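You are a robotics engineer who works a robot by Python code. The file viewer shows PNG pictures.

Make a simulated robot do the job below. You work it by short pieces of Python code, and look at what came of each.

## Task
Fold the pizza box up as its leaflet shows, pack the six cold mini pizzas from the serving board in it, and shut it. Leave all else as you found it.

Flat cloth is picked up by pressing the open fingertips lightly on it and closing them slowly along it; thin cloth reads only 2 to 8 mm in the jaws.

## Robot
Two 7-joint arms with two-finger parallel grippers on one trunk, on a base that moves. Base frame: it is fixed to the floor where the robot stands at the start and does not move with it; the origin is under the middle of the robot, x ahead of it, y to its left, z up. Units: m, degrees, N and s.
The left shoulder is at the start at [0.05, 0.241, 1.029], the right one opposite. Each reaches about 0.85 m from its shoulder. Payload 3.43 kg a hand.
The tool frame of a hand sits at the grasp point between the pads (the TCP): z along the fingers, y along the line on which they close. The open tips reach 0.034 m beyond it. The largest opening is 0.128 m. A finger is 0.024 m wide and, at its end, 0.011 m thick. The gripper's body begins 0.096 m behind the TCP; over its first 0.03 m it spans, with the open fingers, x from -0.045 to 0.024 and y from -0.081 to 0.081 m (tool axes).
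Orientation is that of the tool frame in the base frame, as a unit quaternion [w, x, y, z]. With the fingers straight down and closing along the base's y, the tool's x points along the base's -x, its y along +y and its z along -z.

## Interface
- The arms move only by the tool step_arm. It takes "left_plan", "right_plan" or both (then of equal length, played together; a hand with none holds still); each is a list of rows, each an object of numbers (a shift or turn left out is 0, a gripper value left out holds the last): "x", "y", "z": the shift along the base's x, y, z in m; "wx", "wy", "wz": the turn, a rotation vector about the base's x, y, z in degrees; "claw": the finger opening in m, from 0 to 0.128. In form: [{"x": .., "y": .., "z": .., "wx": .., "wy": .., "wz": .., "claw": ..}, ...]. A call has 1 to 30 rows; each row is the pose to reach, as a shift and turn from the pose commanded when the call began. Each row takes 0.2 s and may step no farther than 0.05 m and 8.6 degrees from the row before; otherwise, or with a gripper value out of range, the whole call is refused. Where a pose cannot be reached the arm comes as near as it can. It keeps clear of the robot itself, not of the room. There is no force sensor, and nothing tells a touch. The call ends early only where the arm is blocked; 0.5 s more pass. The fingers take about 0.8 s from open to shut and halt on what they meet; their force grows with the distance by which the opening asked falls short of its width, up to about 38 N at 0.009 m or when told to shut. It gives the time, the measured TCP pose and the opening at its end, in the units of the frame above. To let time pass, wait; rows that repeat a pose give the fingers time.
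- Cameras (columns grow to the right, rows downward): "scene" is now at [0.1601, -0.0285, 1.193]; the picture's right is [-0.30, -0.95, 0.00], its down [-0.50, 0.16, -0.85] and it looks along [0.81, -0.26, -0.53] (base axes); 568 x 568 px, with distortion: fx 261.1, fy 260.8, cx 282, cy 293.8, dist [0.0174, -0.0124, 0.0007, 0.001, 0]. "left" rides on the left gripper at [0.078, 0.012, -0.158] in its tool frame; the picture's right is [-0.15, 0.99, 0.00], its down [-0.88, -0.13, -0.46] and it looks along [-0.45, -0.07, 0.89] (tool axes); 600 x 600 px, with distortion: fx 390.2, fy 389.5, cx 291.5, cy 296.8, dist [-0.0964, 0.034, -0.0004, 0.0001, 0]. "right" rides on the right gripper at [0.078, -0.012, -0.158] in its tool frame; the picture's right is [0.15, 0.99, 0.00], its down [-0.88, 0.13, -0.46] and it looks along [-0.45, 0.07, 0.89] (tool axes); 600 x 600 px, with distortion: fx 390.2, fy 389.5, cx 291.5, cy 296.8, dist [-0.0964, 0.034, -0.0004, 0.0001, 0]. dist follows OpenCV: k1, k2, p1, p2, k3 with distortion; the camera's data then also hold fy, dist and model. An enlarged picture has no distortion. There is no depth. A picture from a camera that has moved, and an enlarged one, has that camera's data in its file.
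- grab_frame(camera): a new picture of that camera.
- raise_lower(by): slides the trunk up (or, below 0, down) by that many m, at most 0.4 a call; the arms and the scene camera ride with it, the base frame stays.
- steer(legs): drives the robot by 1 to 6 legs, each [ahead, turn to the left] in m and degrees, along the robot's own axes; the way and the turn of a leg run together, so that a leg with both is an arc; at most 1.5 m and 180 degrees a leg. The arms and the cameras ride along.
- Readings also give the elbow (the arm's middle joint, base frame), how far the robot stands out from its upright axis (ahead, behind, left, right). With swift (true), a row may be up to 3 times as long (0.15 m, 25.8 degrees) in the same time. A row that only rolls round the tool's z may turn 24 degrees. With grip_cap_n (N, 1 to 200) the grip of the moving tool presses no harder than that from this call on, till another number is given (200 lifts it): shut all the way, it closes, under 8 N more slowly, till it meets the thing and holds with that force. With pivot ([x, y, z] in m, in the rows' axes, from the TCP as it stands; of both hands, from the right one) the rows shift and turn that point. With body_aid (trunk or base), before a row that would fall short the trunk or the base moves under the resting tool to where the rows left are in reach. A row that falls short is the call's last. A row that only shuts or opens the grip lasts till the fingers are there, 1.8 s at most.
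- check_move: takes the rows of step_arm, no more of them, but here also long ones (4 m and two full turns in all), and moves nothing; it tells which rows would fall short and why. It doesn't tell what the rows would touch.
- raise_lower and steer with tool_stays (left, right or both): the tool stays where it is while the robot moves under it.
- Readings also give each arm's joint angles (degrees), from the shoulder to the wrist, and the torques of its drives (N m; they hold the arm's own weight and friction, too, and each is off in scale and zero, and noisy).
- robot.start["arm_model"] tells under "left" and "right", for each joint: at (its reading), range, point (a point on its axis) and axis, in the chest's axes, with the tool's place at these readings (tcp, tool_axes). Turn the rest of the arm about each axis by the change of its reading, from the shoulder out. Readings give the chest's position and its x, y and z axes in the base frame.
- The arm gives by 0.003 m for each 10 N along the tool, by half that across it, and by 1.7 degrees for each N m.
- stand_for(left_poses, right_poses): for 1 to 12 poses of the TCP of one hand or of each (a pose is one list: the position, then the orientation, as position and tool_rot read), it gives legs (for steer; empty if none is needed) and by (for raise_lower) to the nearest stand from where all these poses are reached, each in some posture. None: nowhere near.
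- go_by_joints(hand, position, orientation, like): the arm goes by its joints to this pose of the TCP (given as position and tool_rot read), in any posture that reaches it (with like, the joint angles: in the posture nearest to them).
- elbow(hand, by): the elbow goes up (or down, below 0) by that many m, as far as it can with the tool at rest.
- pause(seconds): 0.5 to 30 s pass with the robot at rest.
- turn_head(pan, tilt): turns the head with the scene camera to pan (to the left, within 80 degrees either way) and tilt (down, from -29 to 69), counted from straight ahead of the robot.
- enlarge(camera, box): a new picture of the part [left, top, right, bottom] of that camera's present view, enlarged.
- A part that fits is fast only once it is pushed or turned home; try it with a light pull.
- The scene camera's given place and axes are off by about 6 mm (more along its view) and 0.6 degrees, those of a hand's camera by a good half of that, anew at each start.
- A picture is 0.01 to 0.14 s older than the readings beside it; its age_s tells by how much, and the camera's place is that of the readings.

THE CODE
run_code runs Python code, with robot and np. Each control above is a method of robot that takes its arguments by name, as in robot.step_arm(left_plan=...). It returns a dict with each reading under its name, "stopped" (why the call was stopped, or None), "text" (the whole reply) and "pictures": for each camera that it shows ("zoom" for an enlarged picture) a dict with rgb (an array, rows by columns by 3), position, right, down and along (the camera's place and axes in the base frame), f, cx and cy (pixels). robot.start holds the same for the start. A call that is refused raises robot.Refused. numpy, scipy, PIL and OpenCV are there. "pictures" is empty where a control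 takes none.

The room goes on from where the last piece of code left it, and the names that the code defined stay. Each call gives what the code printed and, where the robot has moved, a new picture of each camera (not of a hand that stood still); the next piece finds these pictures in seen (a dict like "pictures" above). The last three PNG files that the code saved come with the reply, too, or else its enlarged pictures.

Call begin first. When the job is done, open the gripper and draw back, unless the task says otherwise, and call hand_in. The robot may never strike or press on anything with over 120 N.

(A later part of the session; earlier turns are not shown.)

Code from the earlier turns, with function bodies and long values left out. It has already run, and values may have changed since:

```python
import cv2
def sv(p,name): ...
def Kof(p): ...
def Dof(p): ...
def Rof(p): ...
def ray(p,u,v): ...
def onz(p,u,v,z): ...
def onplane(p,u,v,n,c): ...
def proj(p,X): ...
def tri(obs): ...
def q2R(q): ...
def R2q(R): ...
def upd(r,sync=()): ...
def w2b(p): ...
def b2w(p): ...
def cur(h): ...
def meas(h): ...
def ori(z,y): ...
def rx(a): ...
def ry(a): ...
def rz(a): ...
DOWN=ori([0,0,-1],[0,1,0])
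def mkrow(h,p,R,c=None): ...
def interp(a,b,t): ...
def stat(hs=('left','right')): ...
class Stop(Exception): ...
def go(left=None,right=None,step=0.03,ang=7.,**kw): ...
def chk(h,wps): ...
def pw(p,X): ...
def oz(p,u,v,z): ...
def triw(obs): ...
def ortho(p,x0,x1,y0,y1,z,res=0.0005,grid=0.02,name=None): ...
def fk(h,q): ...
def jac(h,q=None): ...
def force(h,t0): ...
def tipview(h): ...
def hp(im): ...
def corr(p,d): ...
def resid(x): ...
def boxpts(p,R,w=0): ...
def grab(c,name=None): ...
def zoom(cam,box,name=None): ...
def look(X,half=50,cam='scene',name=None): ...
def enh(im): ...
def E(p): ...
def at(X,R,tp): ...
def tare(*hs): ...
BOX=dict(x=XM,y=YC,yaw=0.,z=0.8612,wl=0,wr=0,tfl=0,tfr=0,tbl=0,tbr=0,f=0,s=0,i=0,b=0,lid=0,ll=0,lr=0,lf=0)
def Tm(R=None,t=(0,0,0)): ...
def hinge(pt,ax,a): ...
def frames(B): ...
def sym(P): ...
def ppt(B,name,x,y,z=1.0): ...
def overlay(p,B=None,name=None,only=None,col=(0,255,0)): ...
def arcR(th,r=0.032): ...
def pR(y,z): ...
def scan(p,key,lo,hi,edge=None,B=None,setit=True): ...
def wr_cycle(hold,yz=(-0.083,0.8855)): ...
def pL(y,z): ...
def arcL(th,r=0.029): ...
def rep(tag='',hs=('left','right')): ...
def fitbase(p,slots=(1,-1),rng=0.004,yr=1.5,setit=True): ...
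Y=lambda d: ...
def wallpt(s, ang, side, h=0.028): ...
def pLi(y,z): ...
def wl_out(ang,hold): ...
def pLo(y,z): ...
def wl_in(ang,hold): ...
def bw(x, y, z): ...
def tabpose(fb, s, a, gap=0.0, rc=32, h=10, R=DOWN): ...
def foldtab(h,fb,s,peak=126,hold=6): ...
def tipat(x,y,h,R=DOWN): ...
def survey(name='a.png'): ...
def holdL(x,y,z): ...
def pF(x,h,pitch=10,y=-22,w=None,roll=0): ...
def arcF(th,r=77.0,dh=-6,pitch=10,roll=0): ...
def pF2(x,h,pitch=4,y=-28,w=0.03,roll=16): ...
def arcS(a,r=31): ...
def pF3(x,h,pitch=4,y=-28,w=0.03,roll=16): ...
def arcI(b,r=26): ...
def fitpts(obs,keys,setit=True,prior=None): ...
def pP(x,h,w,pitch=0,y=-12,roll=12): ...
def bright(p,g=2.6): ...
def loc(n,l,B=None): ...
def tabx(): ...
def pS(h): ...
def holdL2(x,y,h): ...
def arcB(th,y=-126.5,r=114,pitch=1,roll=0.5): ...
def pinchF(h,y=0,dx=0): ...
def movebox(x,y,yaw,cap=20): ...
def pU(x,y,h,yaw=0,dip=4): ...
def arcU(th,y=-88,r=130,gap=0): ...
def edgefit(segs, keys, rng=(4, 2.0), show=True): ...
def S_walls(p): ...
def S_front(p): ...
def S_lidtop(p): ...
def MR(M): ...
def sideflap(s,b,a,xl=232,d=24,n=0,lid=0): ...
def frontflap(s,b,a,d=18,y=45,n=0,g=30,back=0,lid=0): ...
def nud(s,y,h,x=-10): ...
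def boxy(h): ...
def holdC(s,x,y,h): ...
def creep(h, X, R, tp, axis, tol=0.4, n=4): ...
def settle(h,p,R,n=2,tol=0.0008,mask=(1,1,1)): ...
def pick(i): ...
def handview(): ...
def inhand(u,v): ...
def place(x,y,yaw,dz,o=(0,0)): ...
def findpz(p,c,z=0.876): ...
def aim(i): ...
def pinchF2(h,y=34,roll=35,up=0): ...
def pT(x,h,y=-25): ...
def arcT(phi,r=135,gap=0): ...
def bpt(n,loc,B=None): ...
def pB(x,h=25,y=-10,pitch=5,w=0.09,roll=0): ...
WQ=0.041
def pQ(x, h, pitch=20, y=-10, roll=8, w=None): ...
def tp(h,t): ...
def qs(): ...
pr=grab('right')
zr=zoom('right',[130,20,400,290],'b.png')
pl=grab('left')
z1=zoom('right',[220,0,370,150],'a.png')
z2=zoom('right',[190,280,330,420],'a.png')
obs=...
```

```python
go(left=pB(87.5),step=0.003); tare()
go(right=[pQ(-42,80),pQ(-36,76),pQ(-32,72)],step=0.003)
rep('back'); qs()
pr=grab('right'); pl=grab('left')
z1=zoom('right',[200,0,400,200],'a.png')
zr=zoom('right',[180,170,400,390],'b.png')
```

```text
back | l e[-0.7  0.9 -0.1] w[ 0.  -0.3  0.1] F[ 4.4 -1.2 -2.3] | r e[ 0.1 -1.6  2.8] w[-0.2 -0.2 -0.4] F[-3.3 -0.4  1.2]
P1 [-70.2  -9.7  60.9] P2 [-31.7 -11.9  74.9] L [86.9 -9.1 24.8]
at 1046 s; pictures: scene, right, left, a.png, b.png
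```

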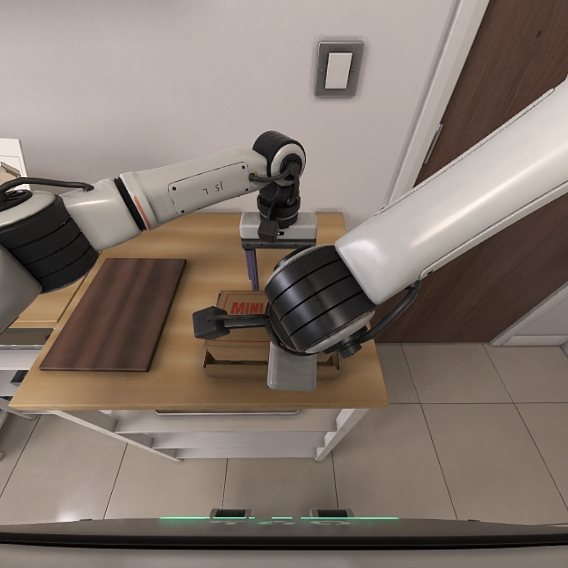

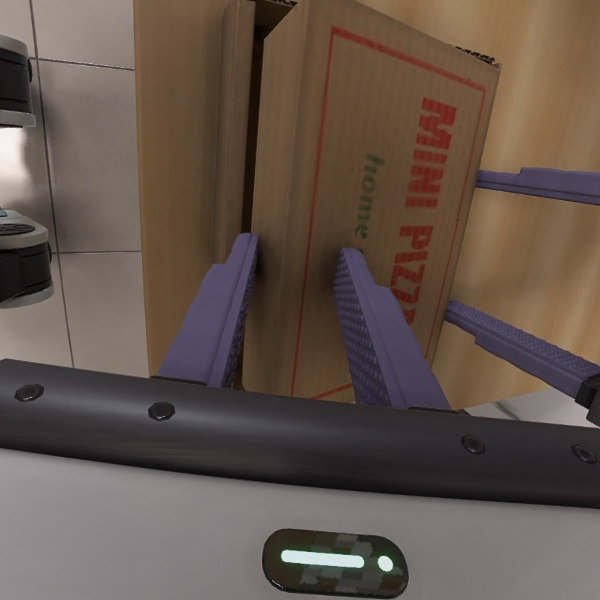

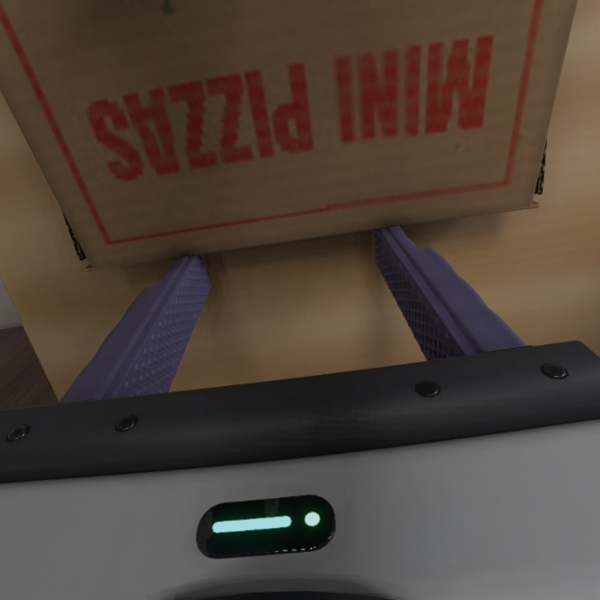

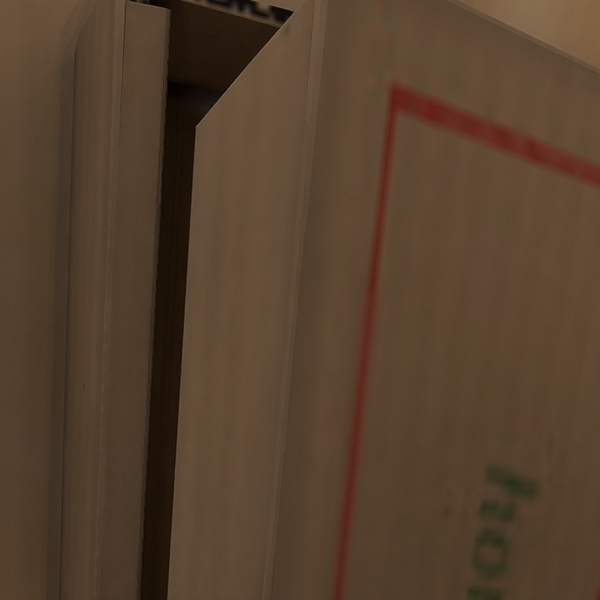

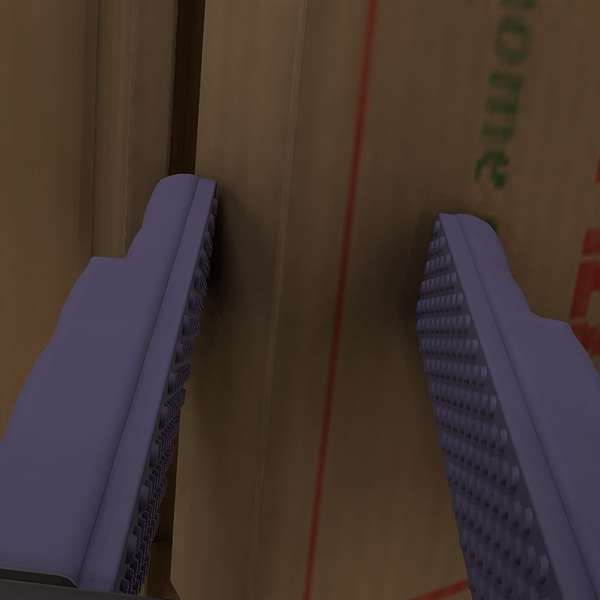

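```python
z0=zoom('right',[180,0,340,160],'a.png')
obs=[(pl,'b',(122.45,-113.7,0),(88,267)),(pl,'b',(122.45,113.7,0),(538,206)),(z1,'lf',(311,92.7,-1),(196,127)),(pr,'b',(122.45,113.7,0),(502,65)),
     (z1,'s',(-129.5,110.5,-1),(169,9)),(z1,'f',(-92,115,-1),(76,47)),(zr,'lf',(311,-92.7,-1),(171,583))]
B0=dict(BOX)
fitpts(obs,['x','yaw','b','lid','lf'])
overlay(z1,None,'b.png',only=['b','lid','lf','s','f','wl'])
print(bpt('lid',(280.75,0,0)),bpt('lf',(311,0,-1)),bpt('s',(-129.5,0,-1))); qs()
```

```text
{'x': 0.4953, 'yaw': -0.8, 'b': 85.9, 'lid': 79.0, 'lf': 91.6} res mm [-2.6  2.1 -1.9 -0.7 -0.4  0.5  0.  -2.2 -0.8  1.6  1.1 -3.4  0.4  0.4]
[-66.2773   0.      79.8884] [-74.301   -0.      50.7048] [-76.9162  -0.      39.2019]
P1 [-72.6  -9.6  60.9] P2 [-34.1 -11.8  74.9] L [84.6 -9.4 24.8]
at 1046 s; pictures: a.png, b.png
```

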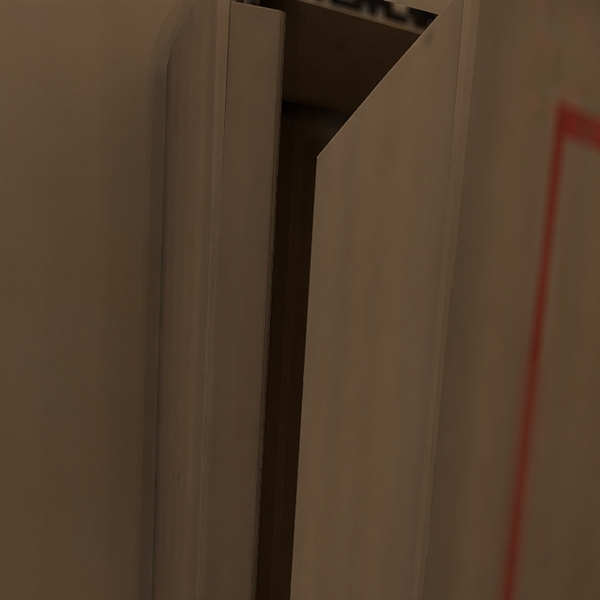

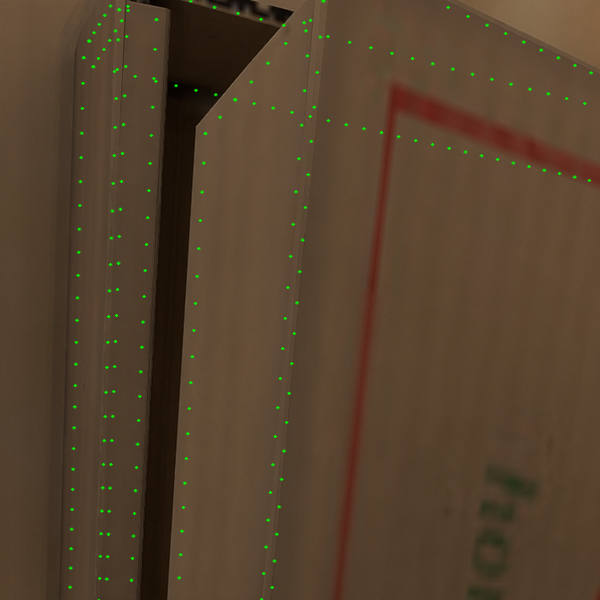

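```python
go(right=[pQ(-33.5,68),pQ(-33.5,62)],step=0.003)
rep('in1'); qs()
z0=zoom('right',[180,0,340,160],'a.png')
zr=zoom('right',[180,170,400,390],'b.png')
```

```text
in1 | l e[2.  1.4 0.1] w[-0.1 -0.4  0.1] F[ 4.8 -0.9 -2. ] | r e[-0.8 -0.6  2.4] w[-0.  -0.2 -0.3] F[-3.7  1.4 -0.4]
P1 [-72.7  -8.6  50.5] P2 [-34.2 -10.7  64.5] L [87.3 -8.9 25. ]
at 1047 s; pictures: scene, right, a.png, b.png
```

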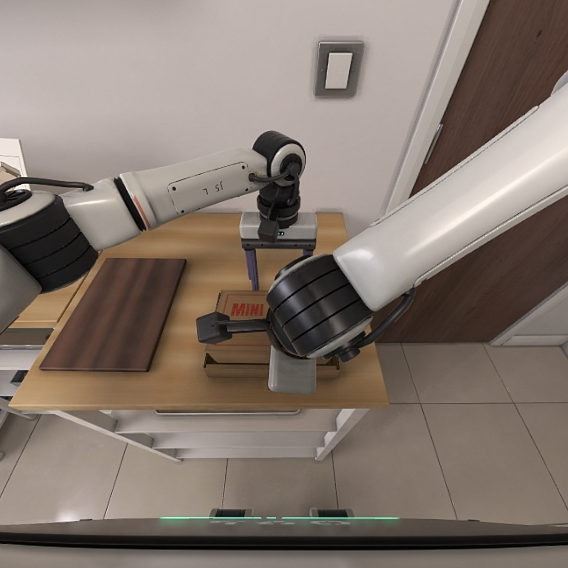

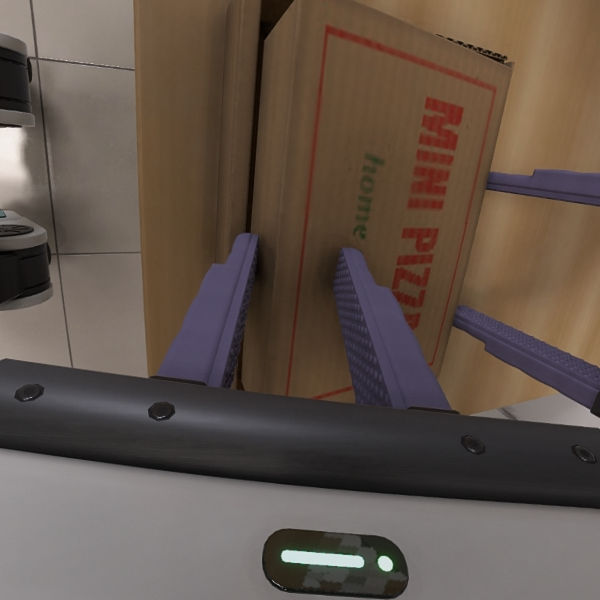

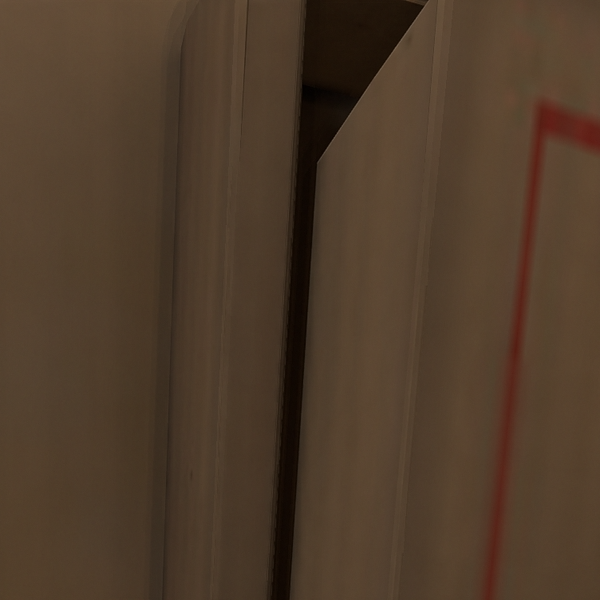

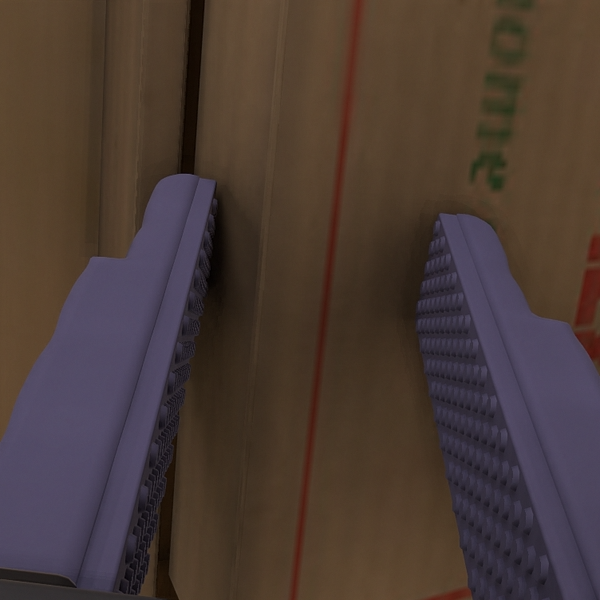

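```python
go(right=[pQ(-33.5,56.5)],step=0.003)
rep('in2'); qs()
z0=zoom('right',[180,0,400,220],'a.png')
go(right=[pQ(-34,55,pitch=15),pQ(-35,52,pitch=8),pQ(-36,49,pitch=2)],step=0.004,ang=3)
rep('in3'); qs()
z0=zoom('right',[140,0,400,260],'b.png')
```

```text
in2 | l e[2.  1.3 0.2] w[-0.1 -0.4  0.1] F[ 4.9 -1.  -2. ] | r e[-0.4 -1.6  3.5] w[-0.  -0.1 -0.3] F[-4.2  0.9  1.4]
P1 [-72.3  -9.6  46.1] P2 [-33.8 -11.8  60. ] L [87.3 -9.  25.1]
in3 | l e[ 0.7  0.4 -0.5] w[ 0.  -0.1 -0. ] F[ 2.2  0.1 -0.6] | r e[ 1.8 -0.3  2.4] w[-0.3 -0.3 -0.1] F[ 1.3  0.1 -4.4]
P1 [-75.  -10.3  49.8] P2 [-34.  -10.5  51.4] L [85.9 -9.9 24.4]
at 1049 s; pictures: scene, right, a.png, b.png
```

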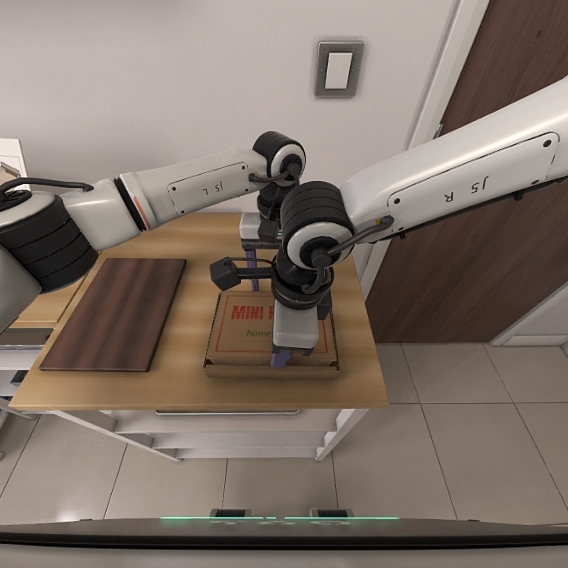

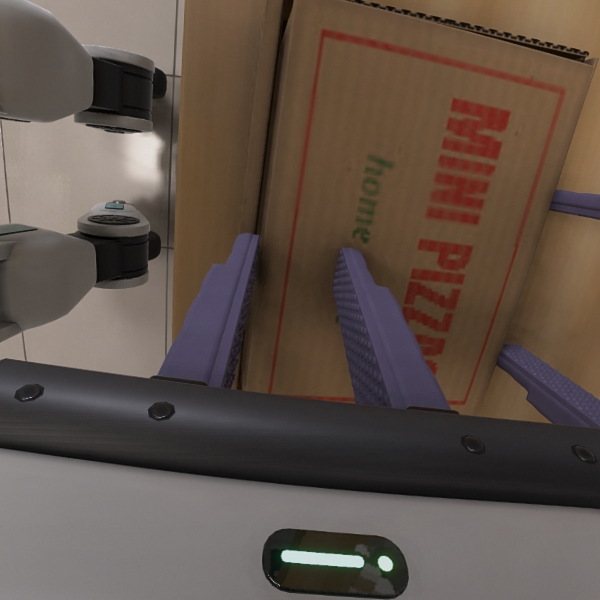

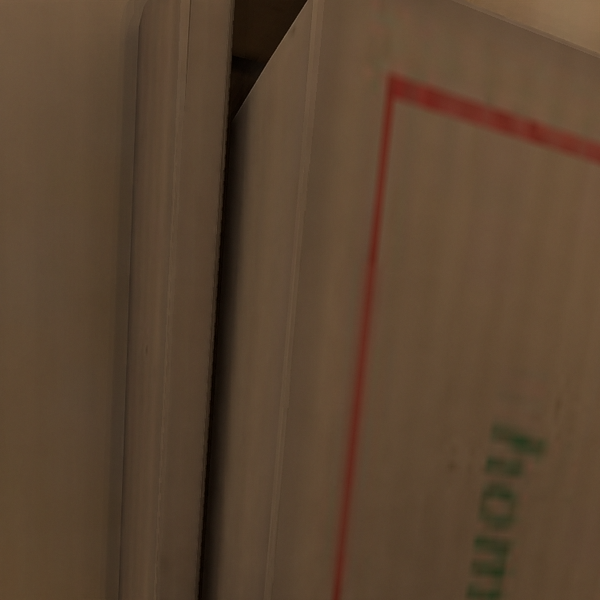

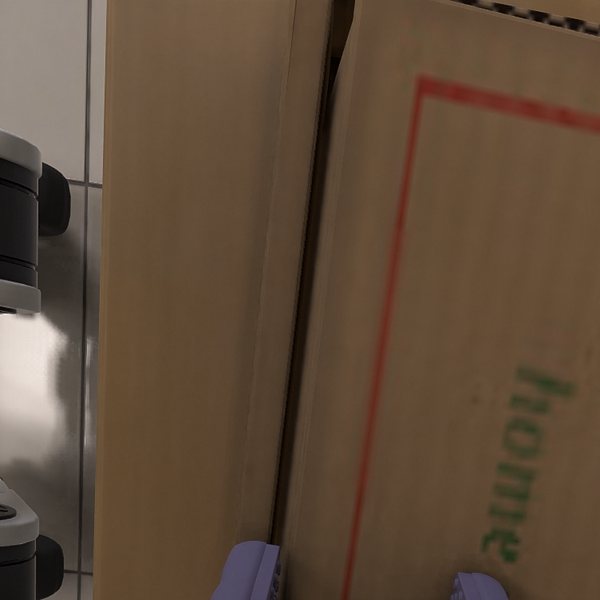

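```python
go(left=[pB(86,h=32,pitch=15)],step=0.004,ang=3)
go(right=[pQ(-36,45,pitch=1,roll=4),pQ(-37,41,pitch=0,roll=1)],step=0.003,ang=2); tare()
rep('p1'); qs()
go(right=[pQ(-37,38,pitch=0,roll=1)],step=0.002); rep('p2'); qs()
pr=grab('right')
zs=look(bw(0,0,38),half=75,name='a.png')
```

```text
p1 | l e[1.3 1.1 1.6] w[-0.1 -0.1 -0.1] F[-0. -0. -0.] | r e[ 1.2 -0.6  3.4] w[-0.3 -0.6 -0.3] F[-0. -0. -0.]
P1 [-76.4 -10.7  44.2] P2 [-35.4 -10.8  44.6] L [87.3 -8.9 33.5]
p2 | l e[1.  1.  1.4] w[-0.1 -0.1 -0.1] F[ 0.  -0.8 -1.4] | r e[ 0.4 -0.4  2.8] w[ 0.1 -0.4 -0.3] F[-1.4  1.1  3.3]
P1 [-77.4 -10.3  40.7] P2 [-36.4 -10.5  40.9] L [87.  -9.  33.3]
at 1053 s; pictures: scene, right, left, a.png
```

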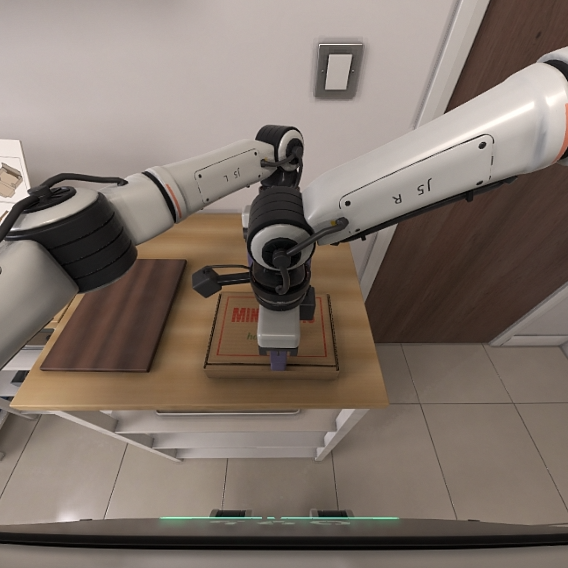

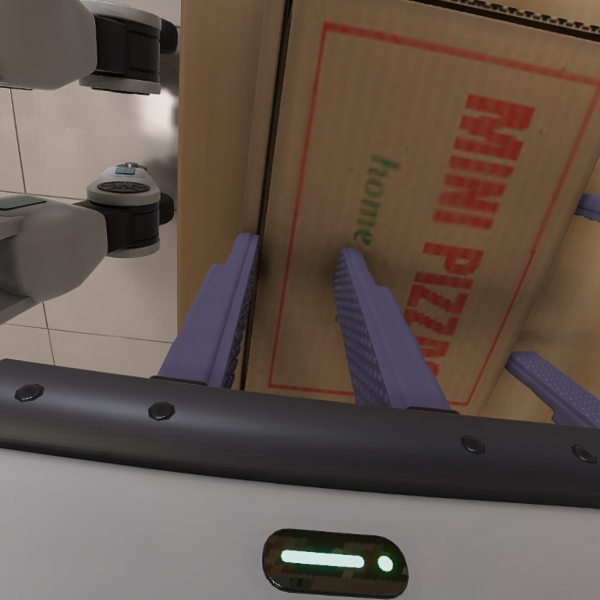

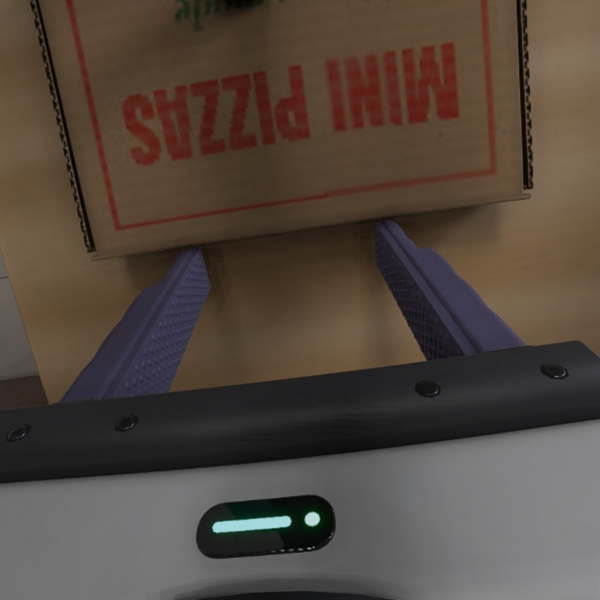

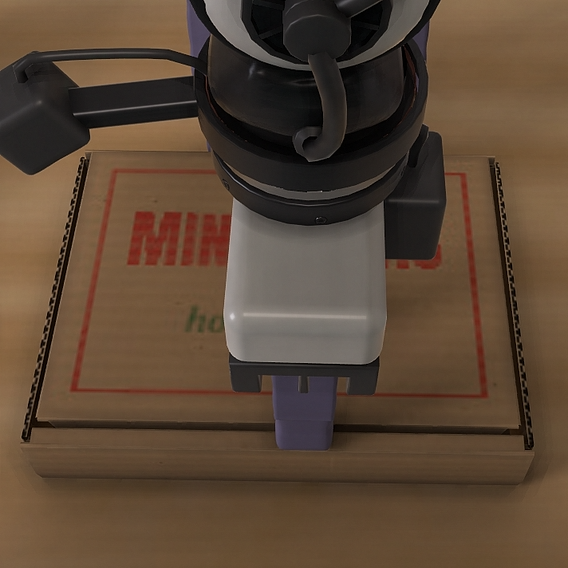

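```python
go(right=[pQ(-37,37,pitch=0,roll=1)],step=0.002); rep('p3'); qs()
go(left=[pB(83.5,h=32,pitch=15)],step=0.002); rep('l1'); qs()
upd(robot.pause(seconds=10))
rep('held'); qs()
z0=zoom('right',[140,0,400,260],'a.png')
z1=zoom('left',[450,120,580,250],'b.png')
```

```text
p3 | l e[0.9 0.9 1.5] w[-0.1 -0.1 -0.1] F[ 0.1 -0.9 -1.3] | r e[ 0.4 -0.3  3.5] w[ 0.1 -0.4 -0.3] F[-0.7 -1.3  5.5]
P1 [-77.3 -10.1  40.4] P2 [-36.3 -10.3  40.6] L [86.9 -9.1 33.4]
l1 | l e[1.7 1.1 0.5] w[-0.1 -0.4 -0. ] F[ 2.  -0.9 -0.9] | r e[ 0.4 -0.3  3.4] w[-0.2 -0.4 -0.2] F[-0.8 -0.1  3.7]
P1 [-77.3 -10.3  40.3] P2 [-36.3 -10.4  40.5] L [85.4 -8.9 32.3]
held | l e[1.6 0.9 0.5] w[-0.1 -0.3 -0.1] F[ 1.7 -0.8 -1.4] | r e[ 0.3 -0.2  3.3] w[-0.2 -0.3 -0.2] F[-0.8 -0.   4.3]
P1 [-77.5 -10.2  40.2] P2 [-36.5 -10.4  40.4] L [85.2 -9.1 32.4]
at 1064 s; pictures: scene, a.png, b.png
```

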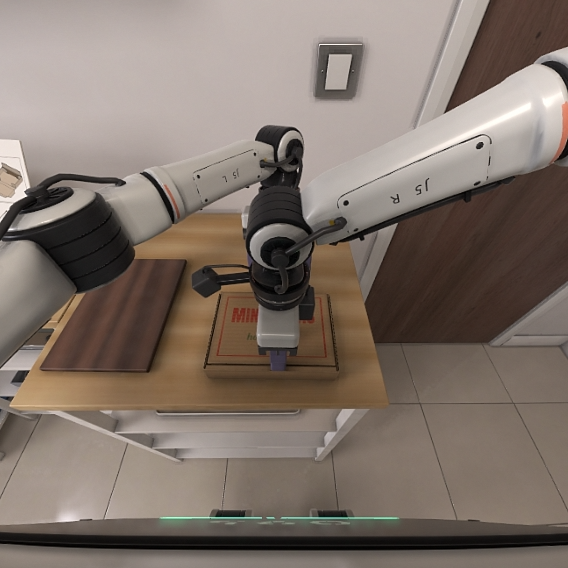

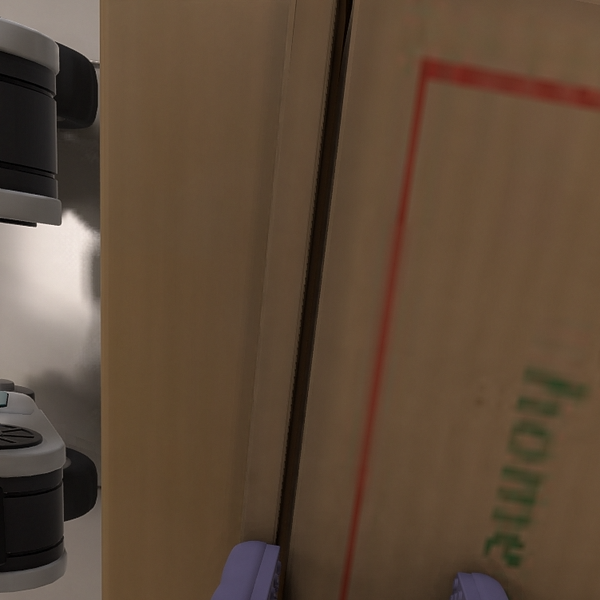

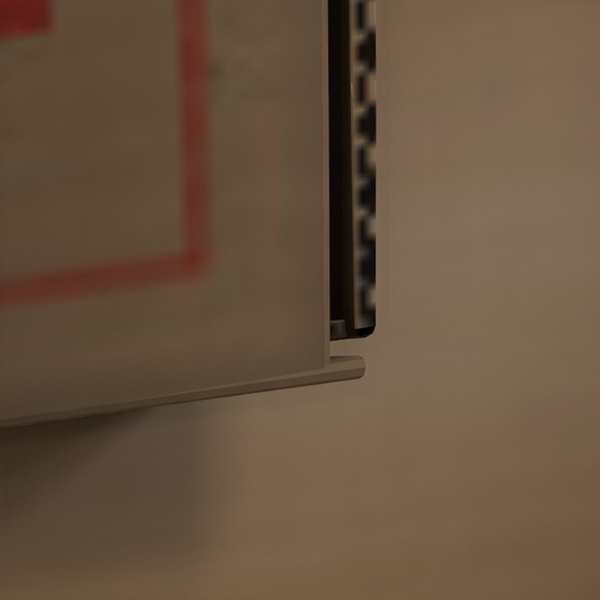

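```python
go(left=[pB(92,h=32,pitch=15),pB(105,h=34,pitch=15)],step=0.004)
go(right=[pQ(-37,46,pitch=0,roll=1),pQ(-38,60,pitch=3,roll=4)],step=0.003)
go(right=[pQ(-40,120,pitch=8,roll=8,y=-30),pQ(-40,160,pitch=8,roll=10,y=-160)])
go(left=[pB(120,h=120,pitch=10,y=40),(bw(0,230,200),rx(-45)*rz(90)*DOWN),(tipat(-10,215,50,rx(-65)*rz(90)*DOWN)[0],rx(-65)*rz(90)*DOWN)])
stat()
zs=look(bw(0,0,30),half=75,name='a.png')
zl=look(bw(0,110,20),half=130,cam='left',name='b.png')
```

```text
left p [0.4889 0.2619 0.9257] err mm [0.7 0.1 0.1] rot err [-0.  -0.2  0.1] z [ 0.   -0.91 -0.42] y [-1. -0. -0.] w 0.0903 q [46.0, 73.1, -67.4, 89.1, -31.7, 68.0, -102.7]
right p [ 0.4292 -0.1504  1.0535] err mm [ 1.3 -1.9  2. ] rot err [-0.5 -0.6  0.1] z [ 0.15  0.16 -0.98] y [ 0.99 -0.04  0.15] w 0.0409 q [130.2, 50.9, -114.7, 132.8, -72.7, 68.4, -12.4]
at 1074 s; pictures: scene, right, left, a.png, b.png
```

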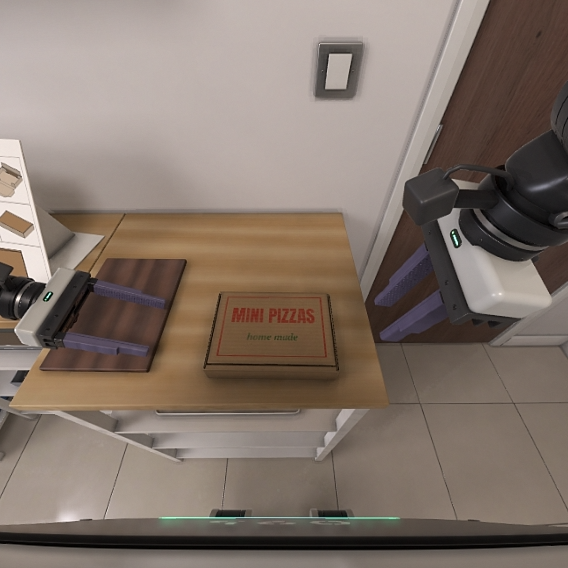

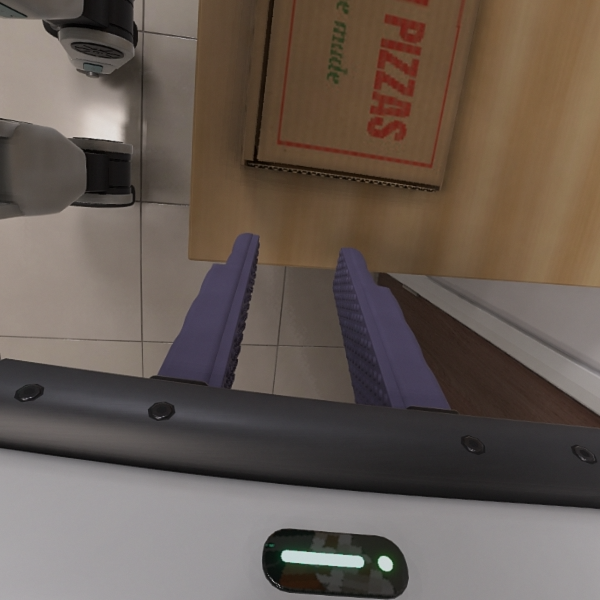

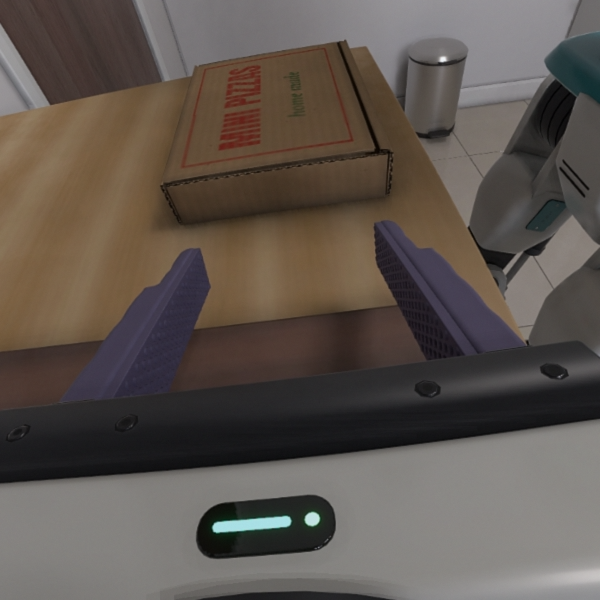

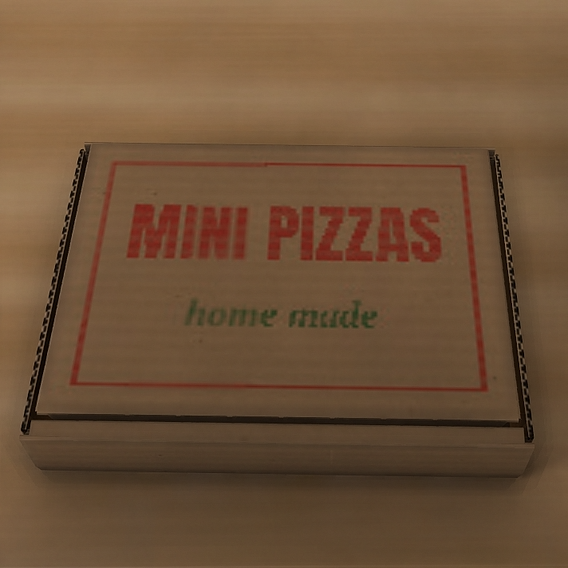

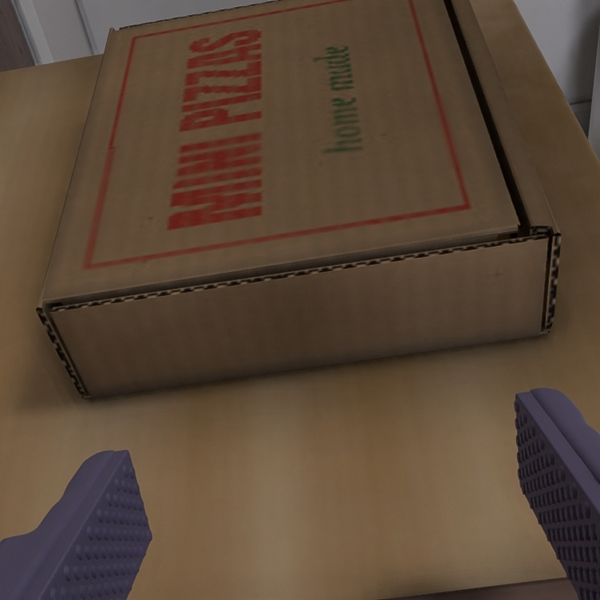

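```python
upd(robot.pause(seconds=30))
zl2=look(bw(0,110,20),half=130,cam='left',name='a.png')
print('diff',np.abs(cv2.GaussianBlur(zl2['rgb'].astype(float),(0,0),1.5)-cv2.GaussianBlur(zl['rgb'].astype(float),(0,0),1.5)).max())
B0=dict(BOX)
obs=[(zl2,'b',(122.45,113.7,0),(40,308)),(zl2,'b',(83.75,113.7,0),(85,398)),(zl2,'lid',(280.75,109.5,-1),(518,227)),(zl2,'f',(-122.25,115,0),(559,234)),(zl2,'f',(-89,115,0),(552,325)),(zl2,'wl',(-80.75,151.4,0),(548,236)),(zl2,'wl',(80.75,151.4,0),(53,308)),
 (zs,'lid',(280.75,109.5,-1),(37,414)),(zs,'lid',(280.75,-109.5,-1),(518,422)),(zs,'b',(122.45,113.7,0),(85,145)),(zs,'b',(122.45,-113.7,0),(497,152)),(zs,'f',(-122.25,115,0),(20,435)),(zs,'f',(-122.25,-115,0),(535,445)),(zs,'wl',(-80.75,151.4,0),(25,431)),(zs,'wr',(-80.75,-151.4,0),(530,440))]
fitpts(obs,['x','y','yaw','b','lid','wl','wr','f'])
overlay(zl2,None,'b.png',only=['b','lid','s','f','wl'])
```

```text
diff 75.60430605644642
{'x': 0.4936, 'y': 0.0164, 'yaw': -1.4, 'b': 88.4, 'lid': 91.6, 'wl': 90.4, 'wr': 89.7, 'f': 89.5} res mm [ 1.1 -0.   1.2 -1.2  0.9  0.5 -0.7  0.7 -0.8 -1.1 -0.9  0.3  1.1  0.1
 -0.6 -0.5  0.5  0.1  0.2 -1.  -0.5 -1.3 -0.3  0.4 -0.6  0.5 -0.1 -0.7
  0.  -0.3]
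at 1104 s; pictures: scene, a.png, b.png
```

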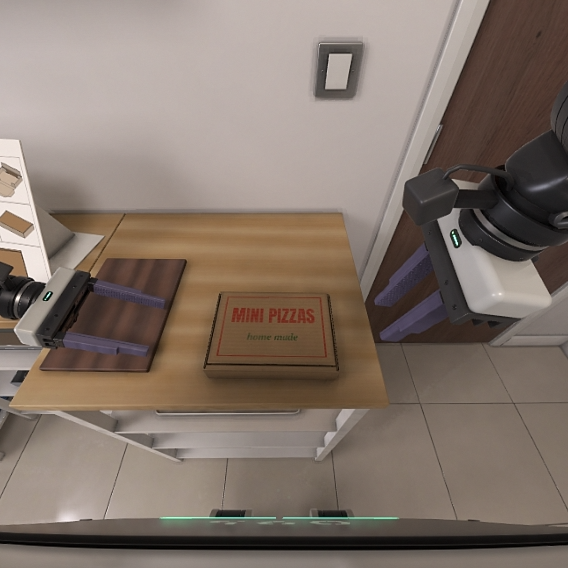

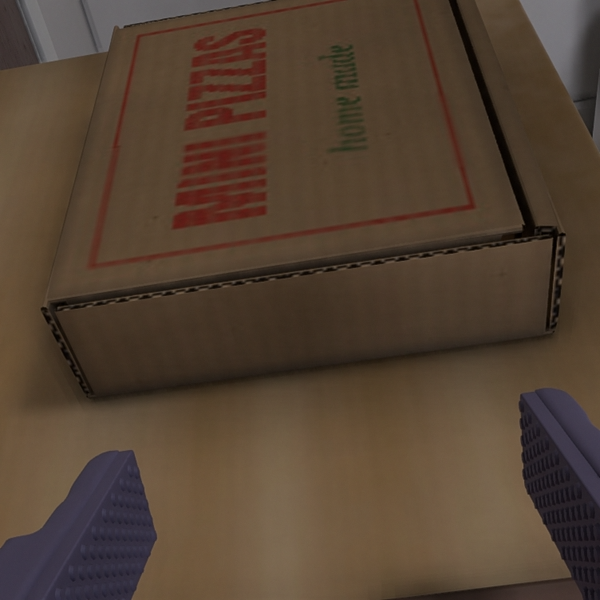

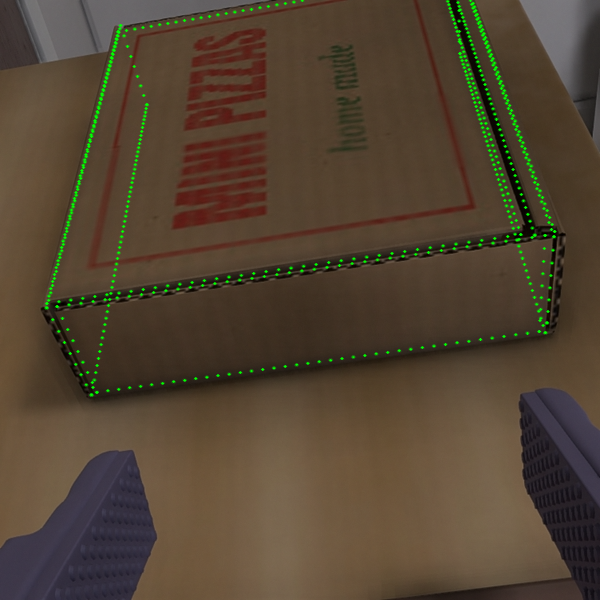

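```python
a=cv2.cvtColor(zl['rgb'],cv2.COLOR_RGB2GRAY).astype('f4'); b=cv2.cvtColor(zl2['rgb'],cv2.COLOR_RGB2GRAY).astype('f4')
for nm,(u,v) in dict(finger=(120,470),lidfront=(480,200),wallfront=(545,300),text=(220,180)).items():
    print(nm,np.round(cv2.phaseCorrelate(a[v-40:v+40,u-40:u+40].copy(),b[v-40:v+40,u-40:u+40].copy(),cv2.createHanningWindow((80,80),cv2.CV_32F))[0],2))
go(left=[(np.array([0.46,0.27,1.08]),rx(-45)*rz(90)*DOWN,0.1),(np.array([0.40,0.27,1.13]),rx(-30)*rz(45)*DOWN,0.1)],
   right=[(np.array([0.42,-0.20,1.10]),rx(10)*rz(-70)*DOWN,0.1),(np.array([0.40,-0.25,1.13]),rx(10)*rz(-45)*DOWN,0.1)])
stat()
upd(robot.turn_head(pan=45,tilt=35))
s=grab('scene','a.png')
zq=look(np.array([0.66,0.60,0.98]),half=95,name='b.png')
sv(robot.start['pictures']['scene'],'c.png')
```

```text
finger [ 4.79 -0.06]
lidfront [ 4.62 -0.07]
wallfront [ 4.35 -0.15]
text [ 4.62 -0.62]
left p [0.4009 0.2703 1.1301] err mm [0.9 0.3 0.1] rot err [ 0.1  0.  -0. ] z [-0.   -0.5  -0.87] y [-0.71  0.61 -0.35] w 0.1002 q [74.9, 83.0, -45.9, 121.0, -53.3, 94.6, -88.5]
right p [ 0.4027 -0.2508  1.1315] err mm [ 2.7 -0.8  1.5] rot err [ 0.4 -0.5 -0.1] z [ 0.01  0.18 -0.98] y [0.71 0.69 0.13] w 0.1004 q [134.0, 69.8, -104.3, 124.5, -56.8, 94.8, -77.9]
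at 1109 s; pictures: scene, right, left, a.png, b.png, c.png
```

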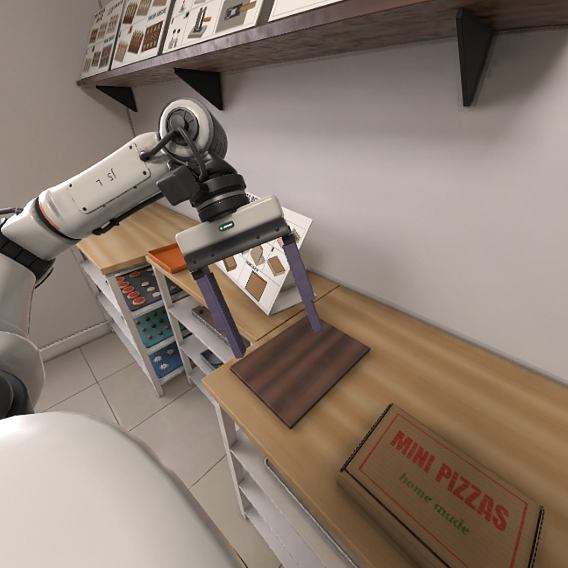

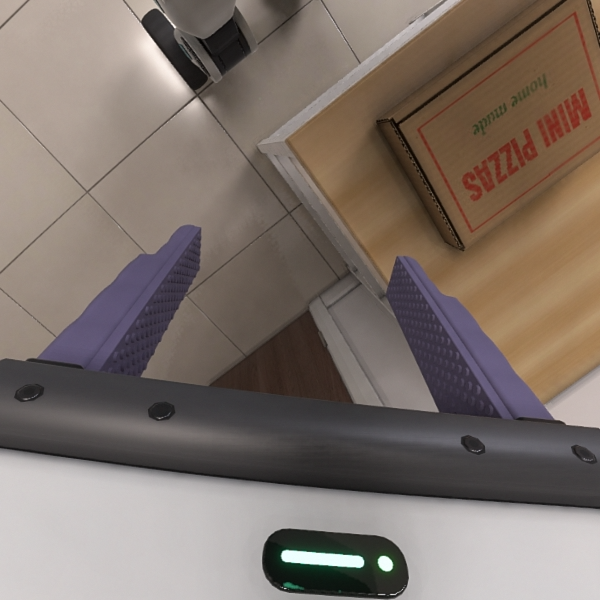

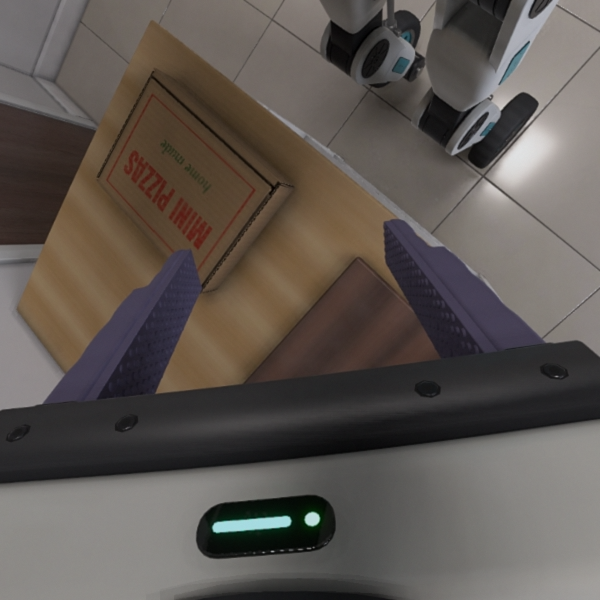

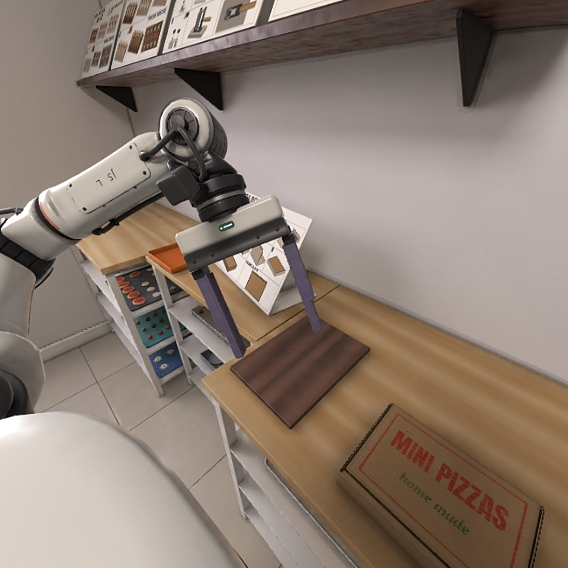

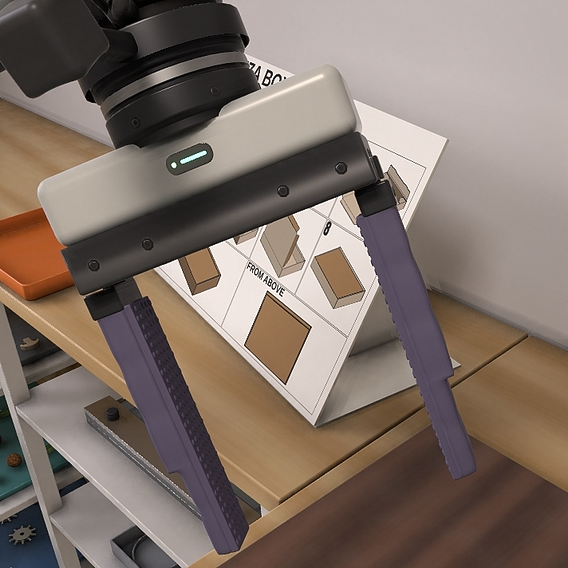

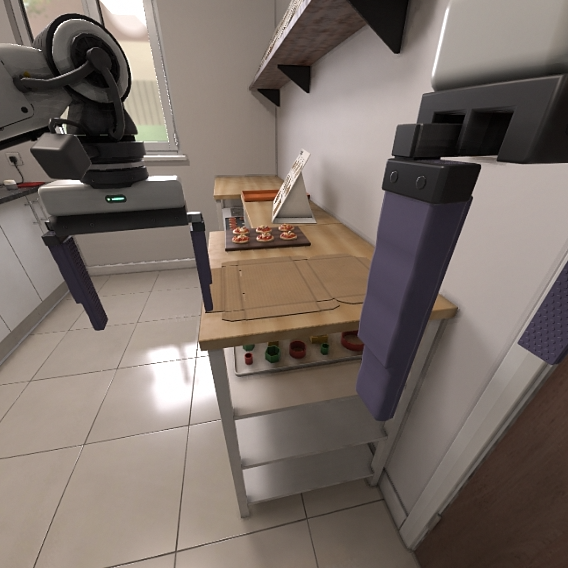

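```python
upd(robot.turn_head(pan=0,tilt=52)); upd(robot.pause(seconds=15))
zf=look(bw(0,0,30),half=75,name='a.png')
```

```text
at 1125 s; pictures: scene, a.png
```

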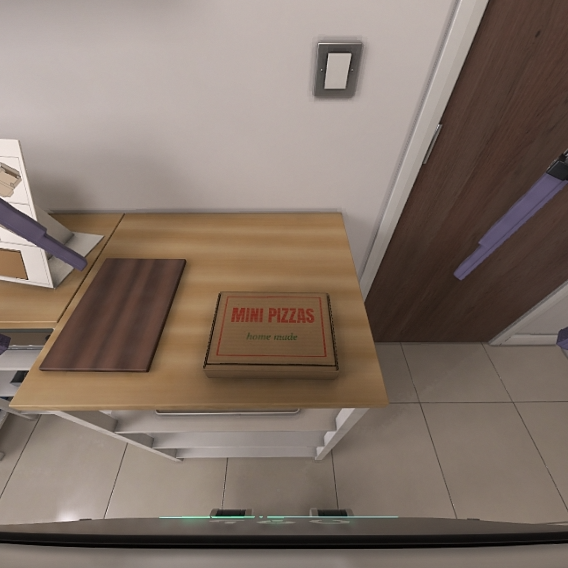

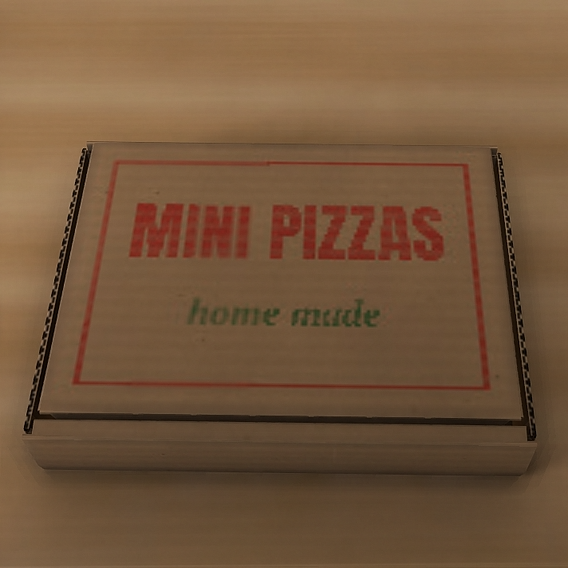

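Request:
hand_in()

```text
Handed in.
```

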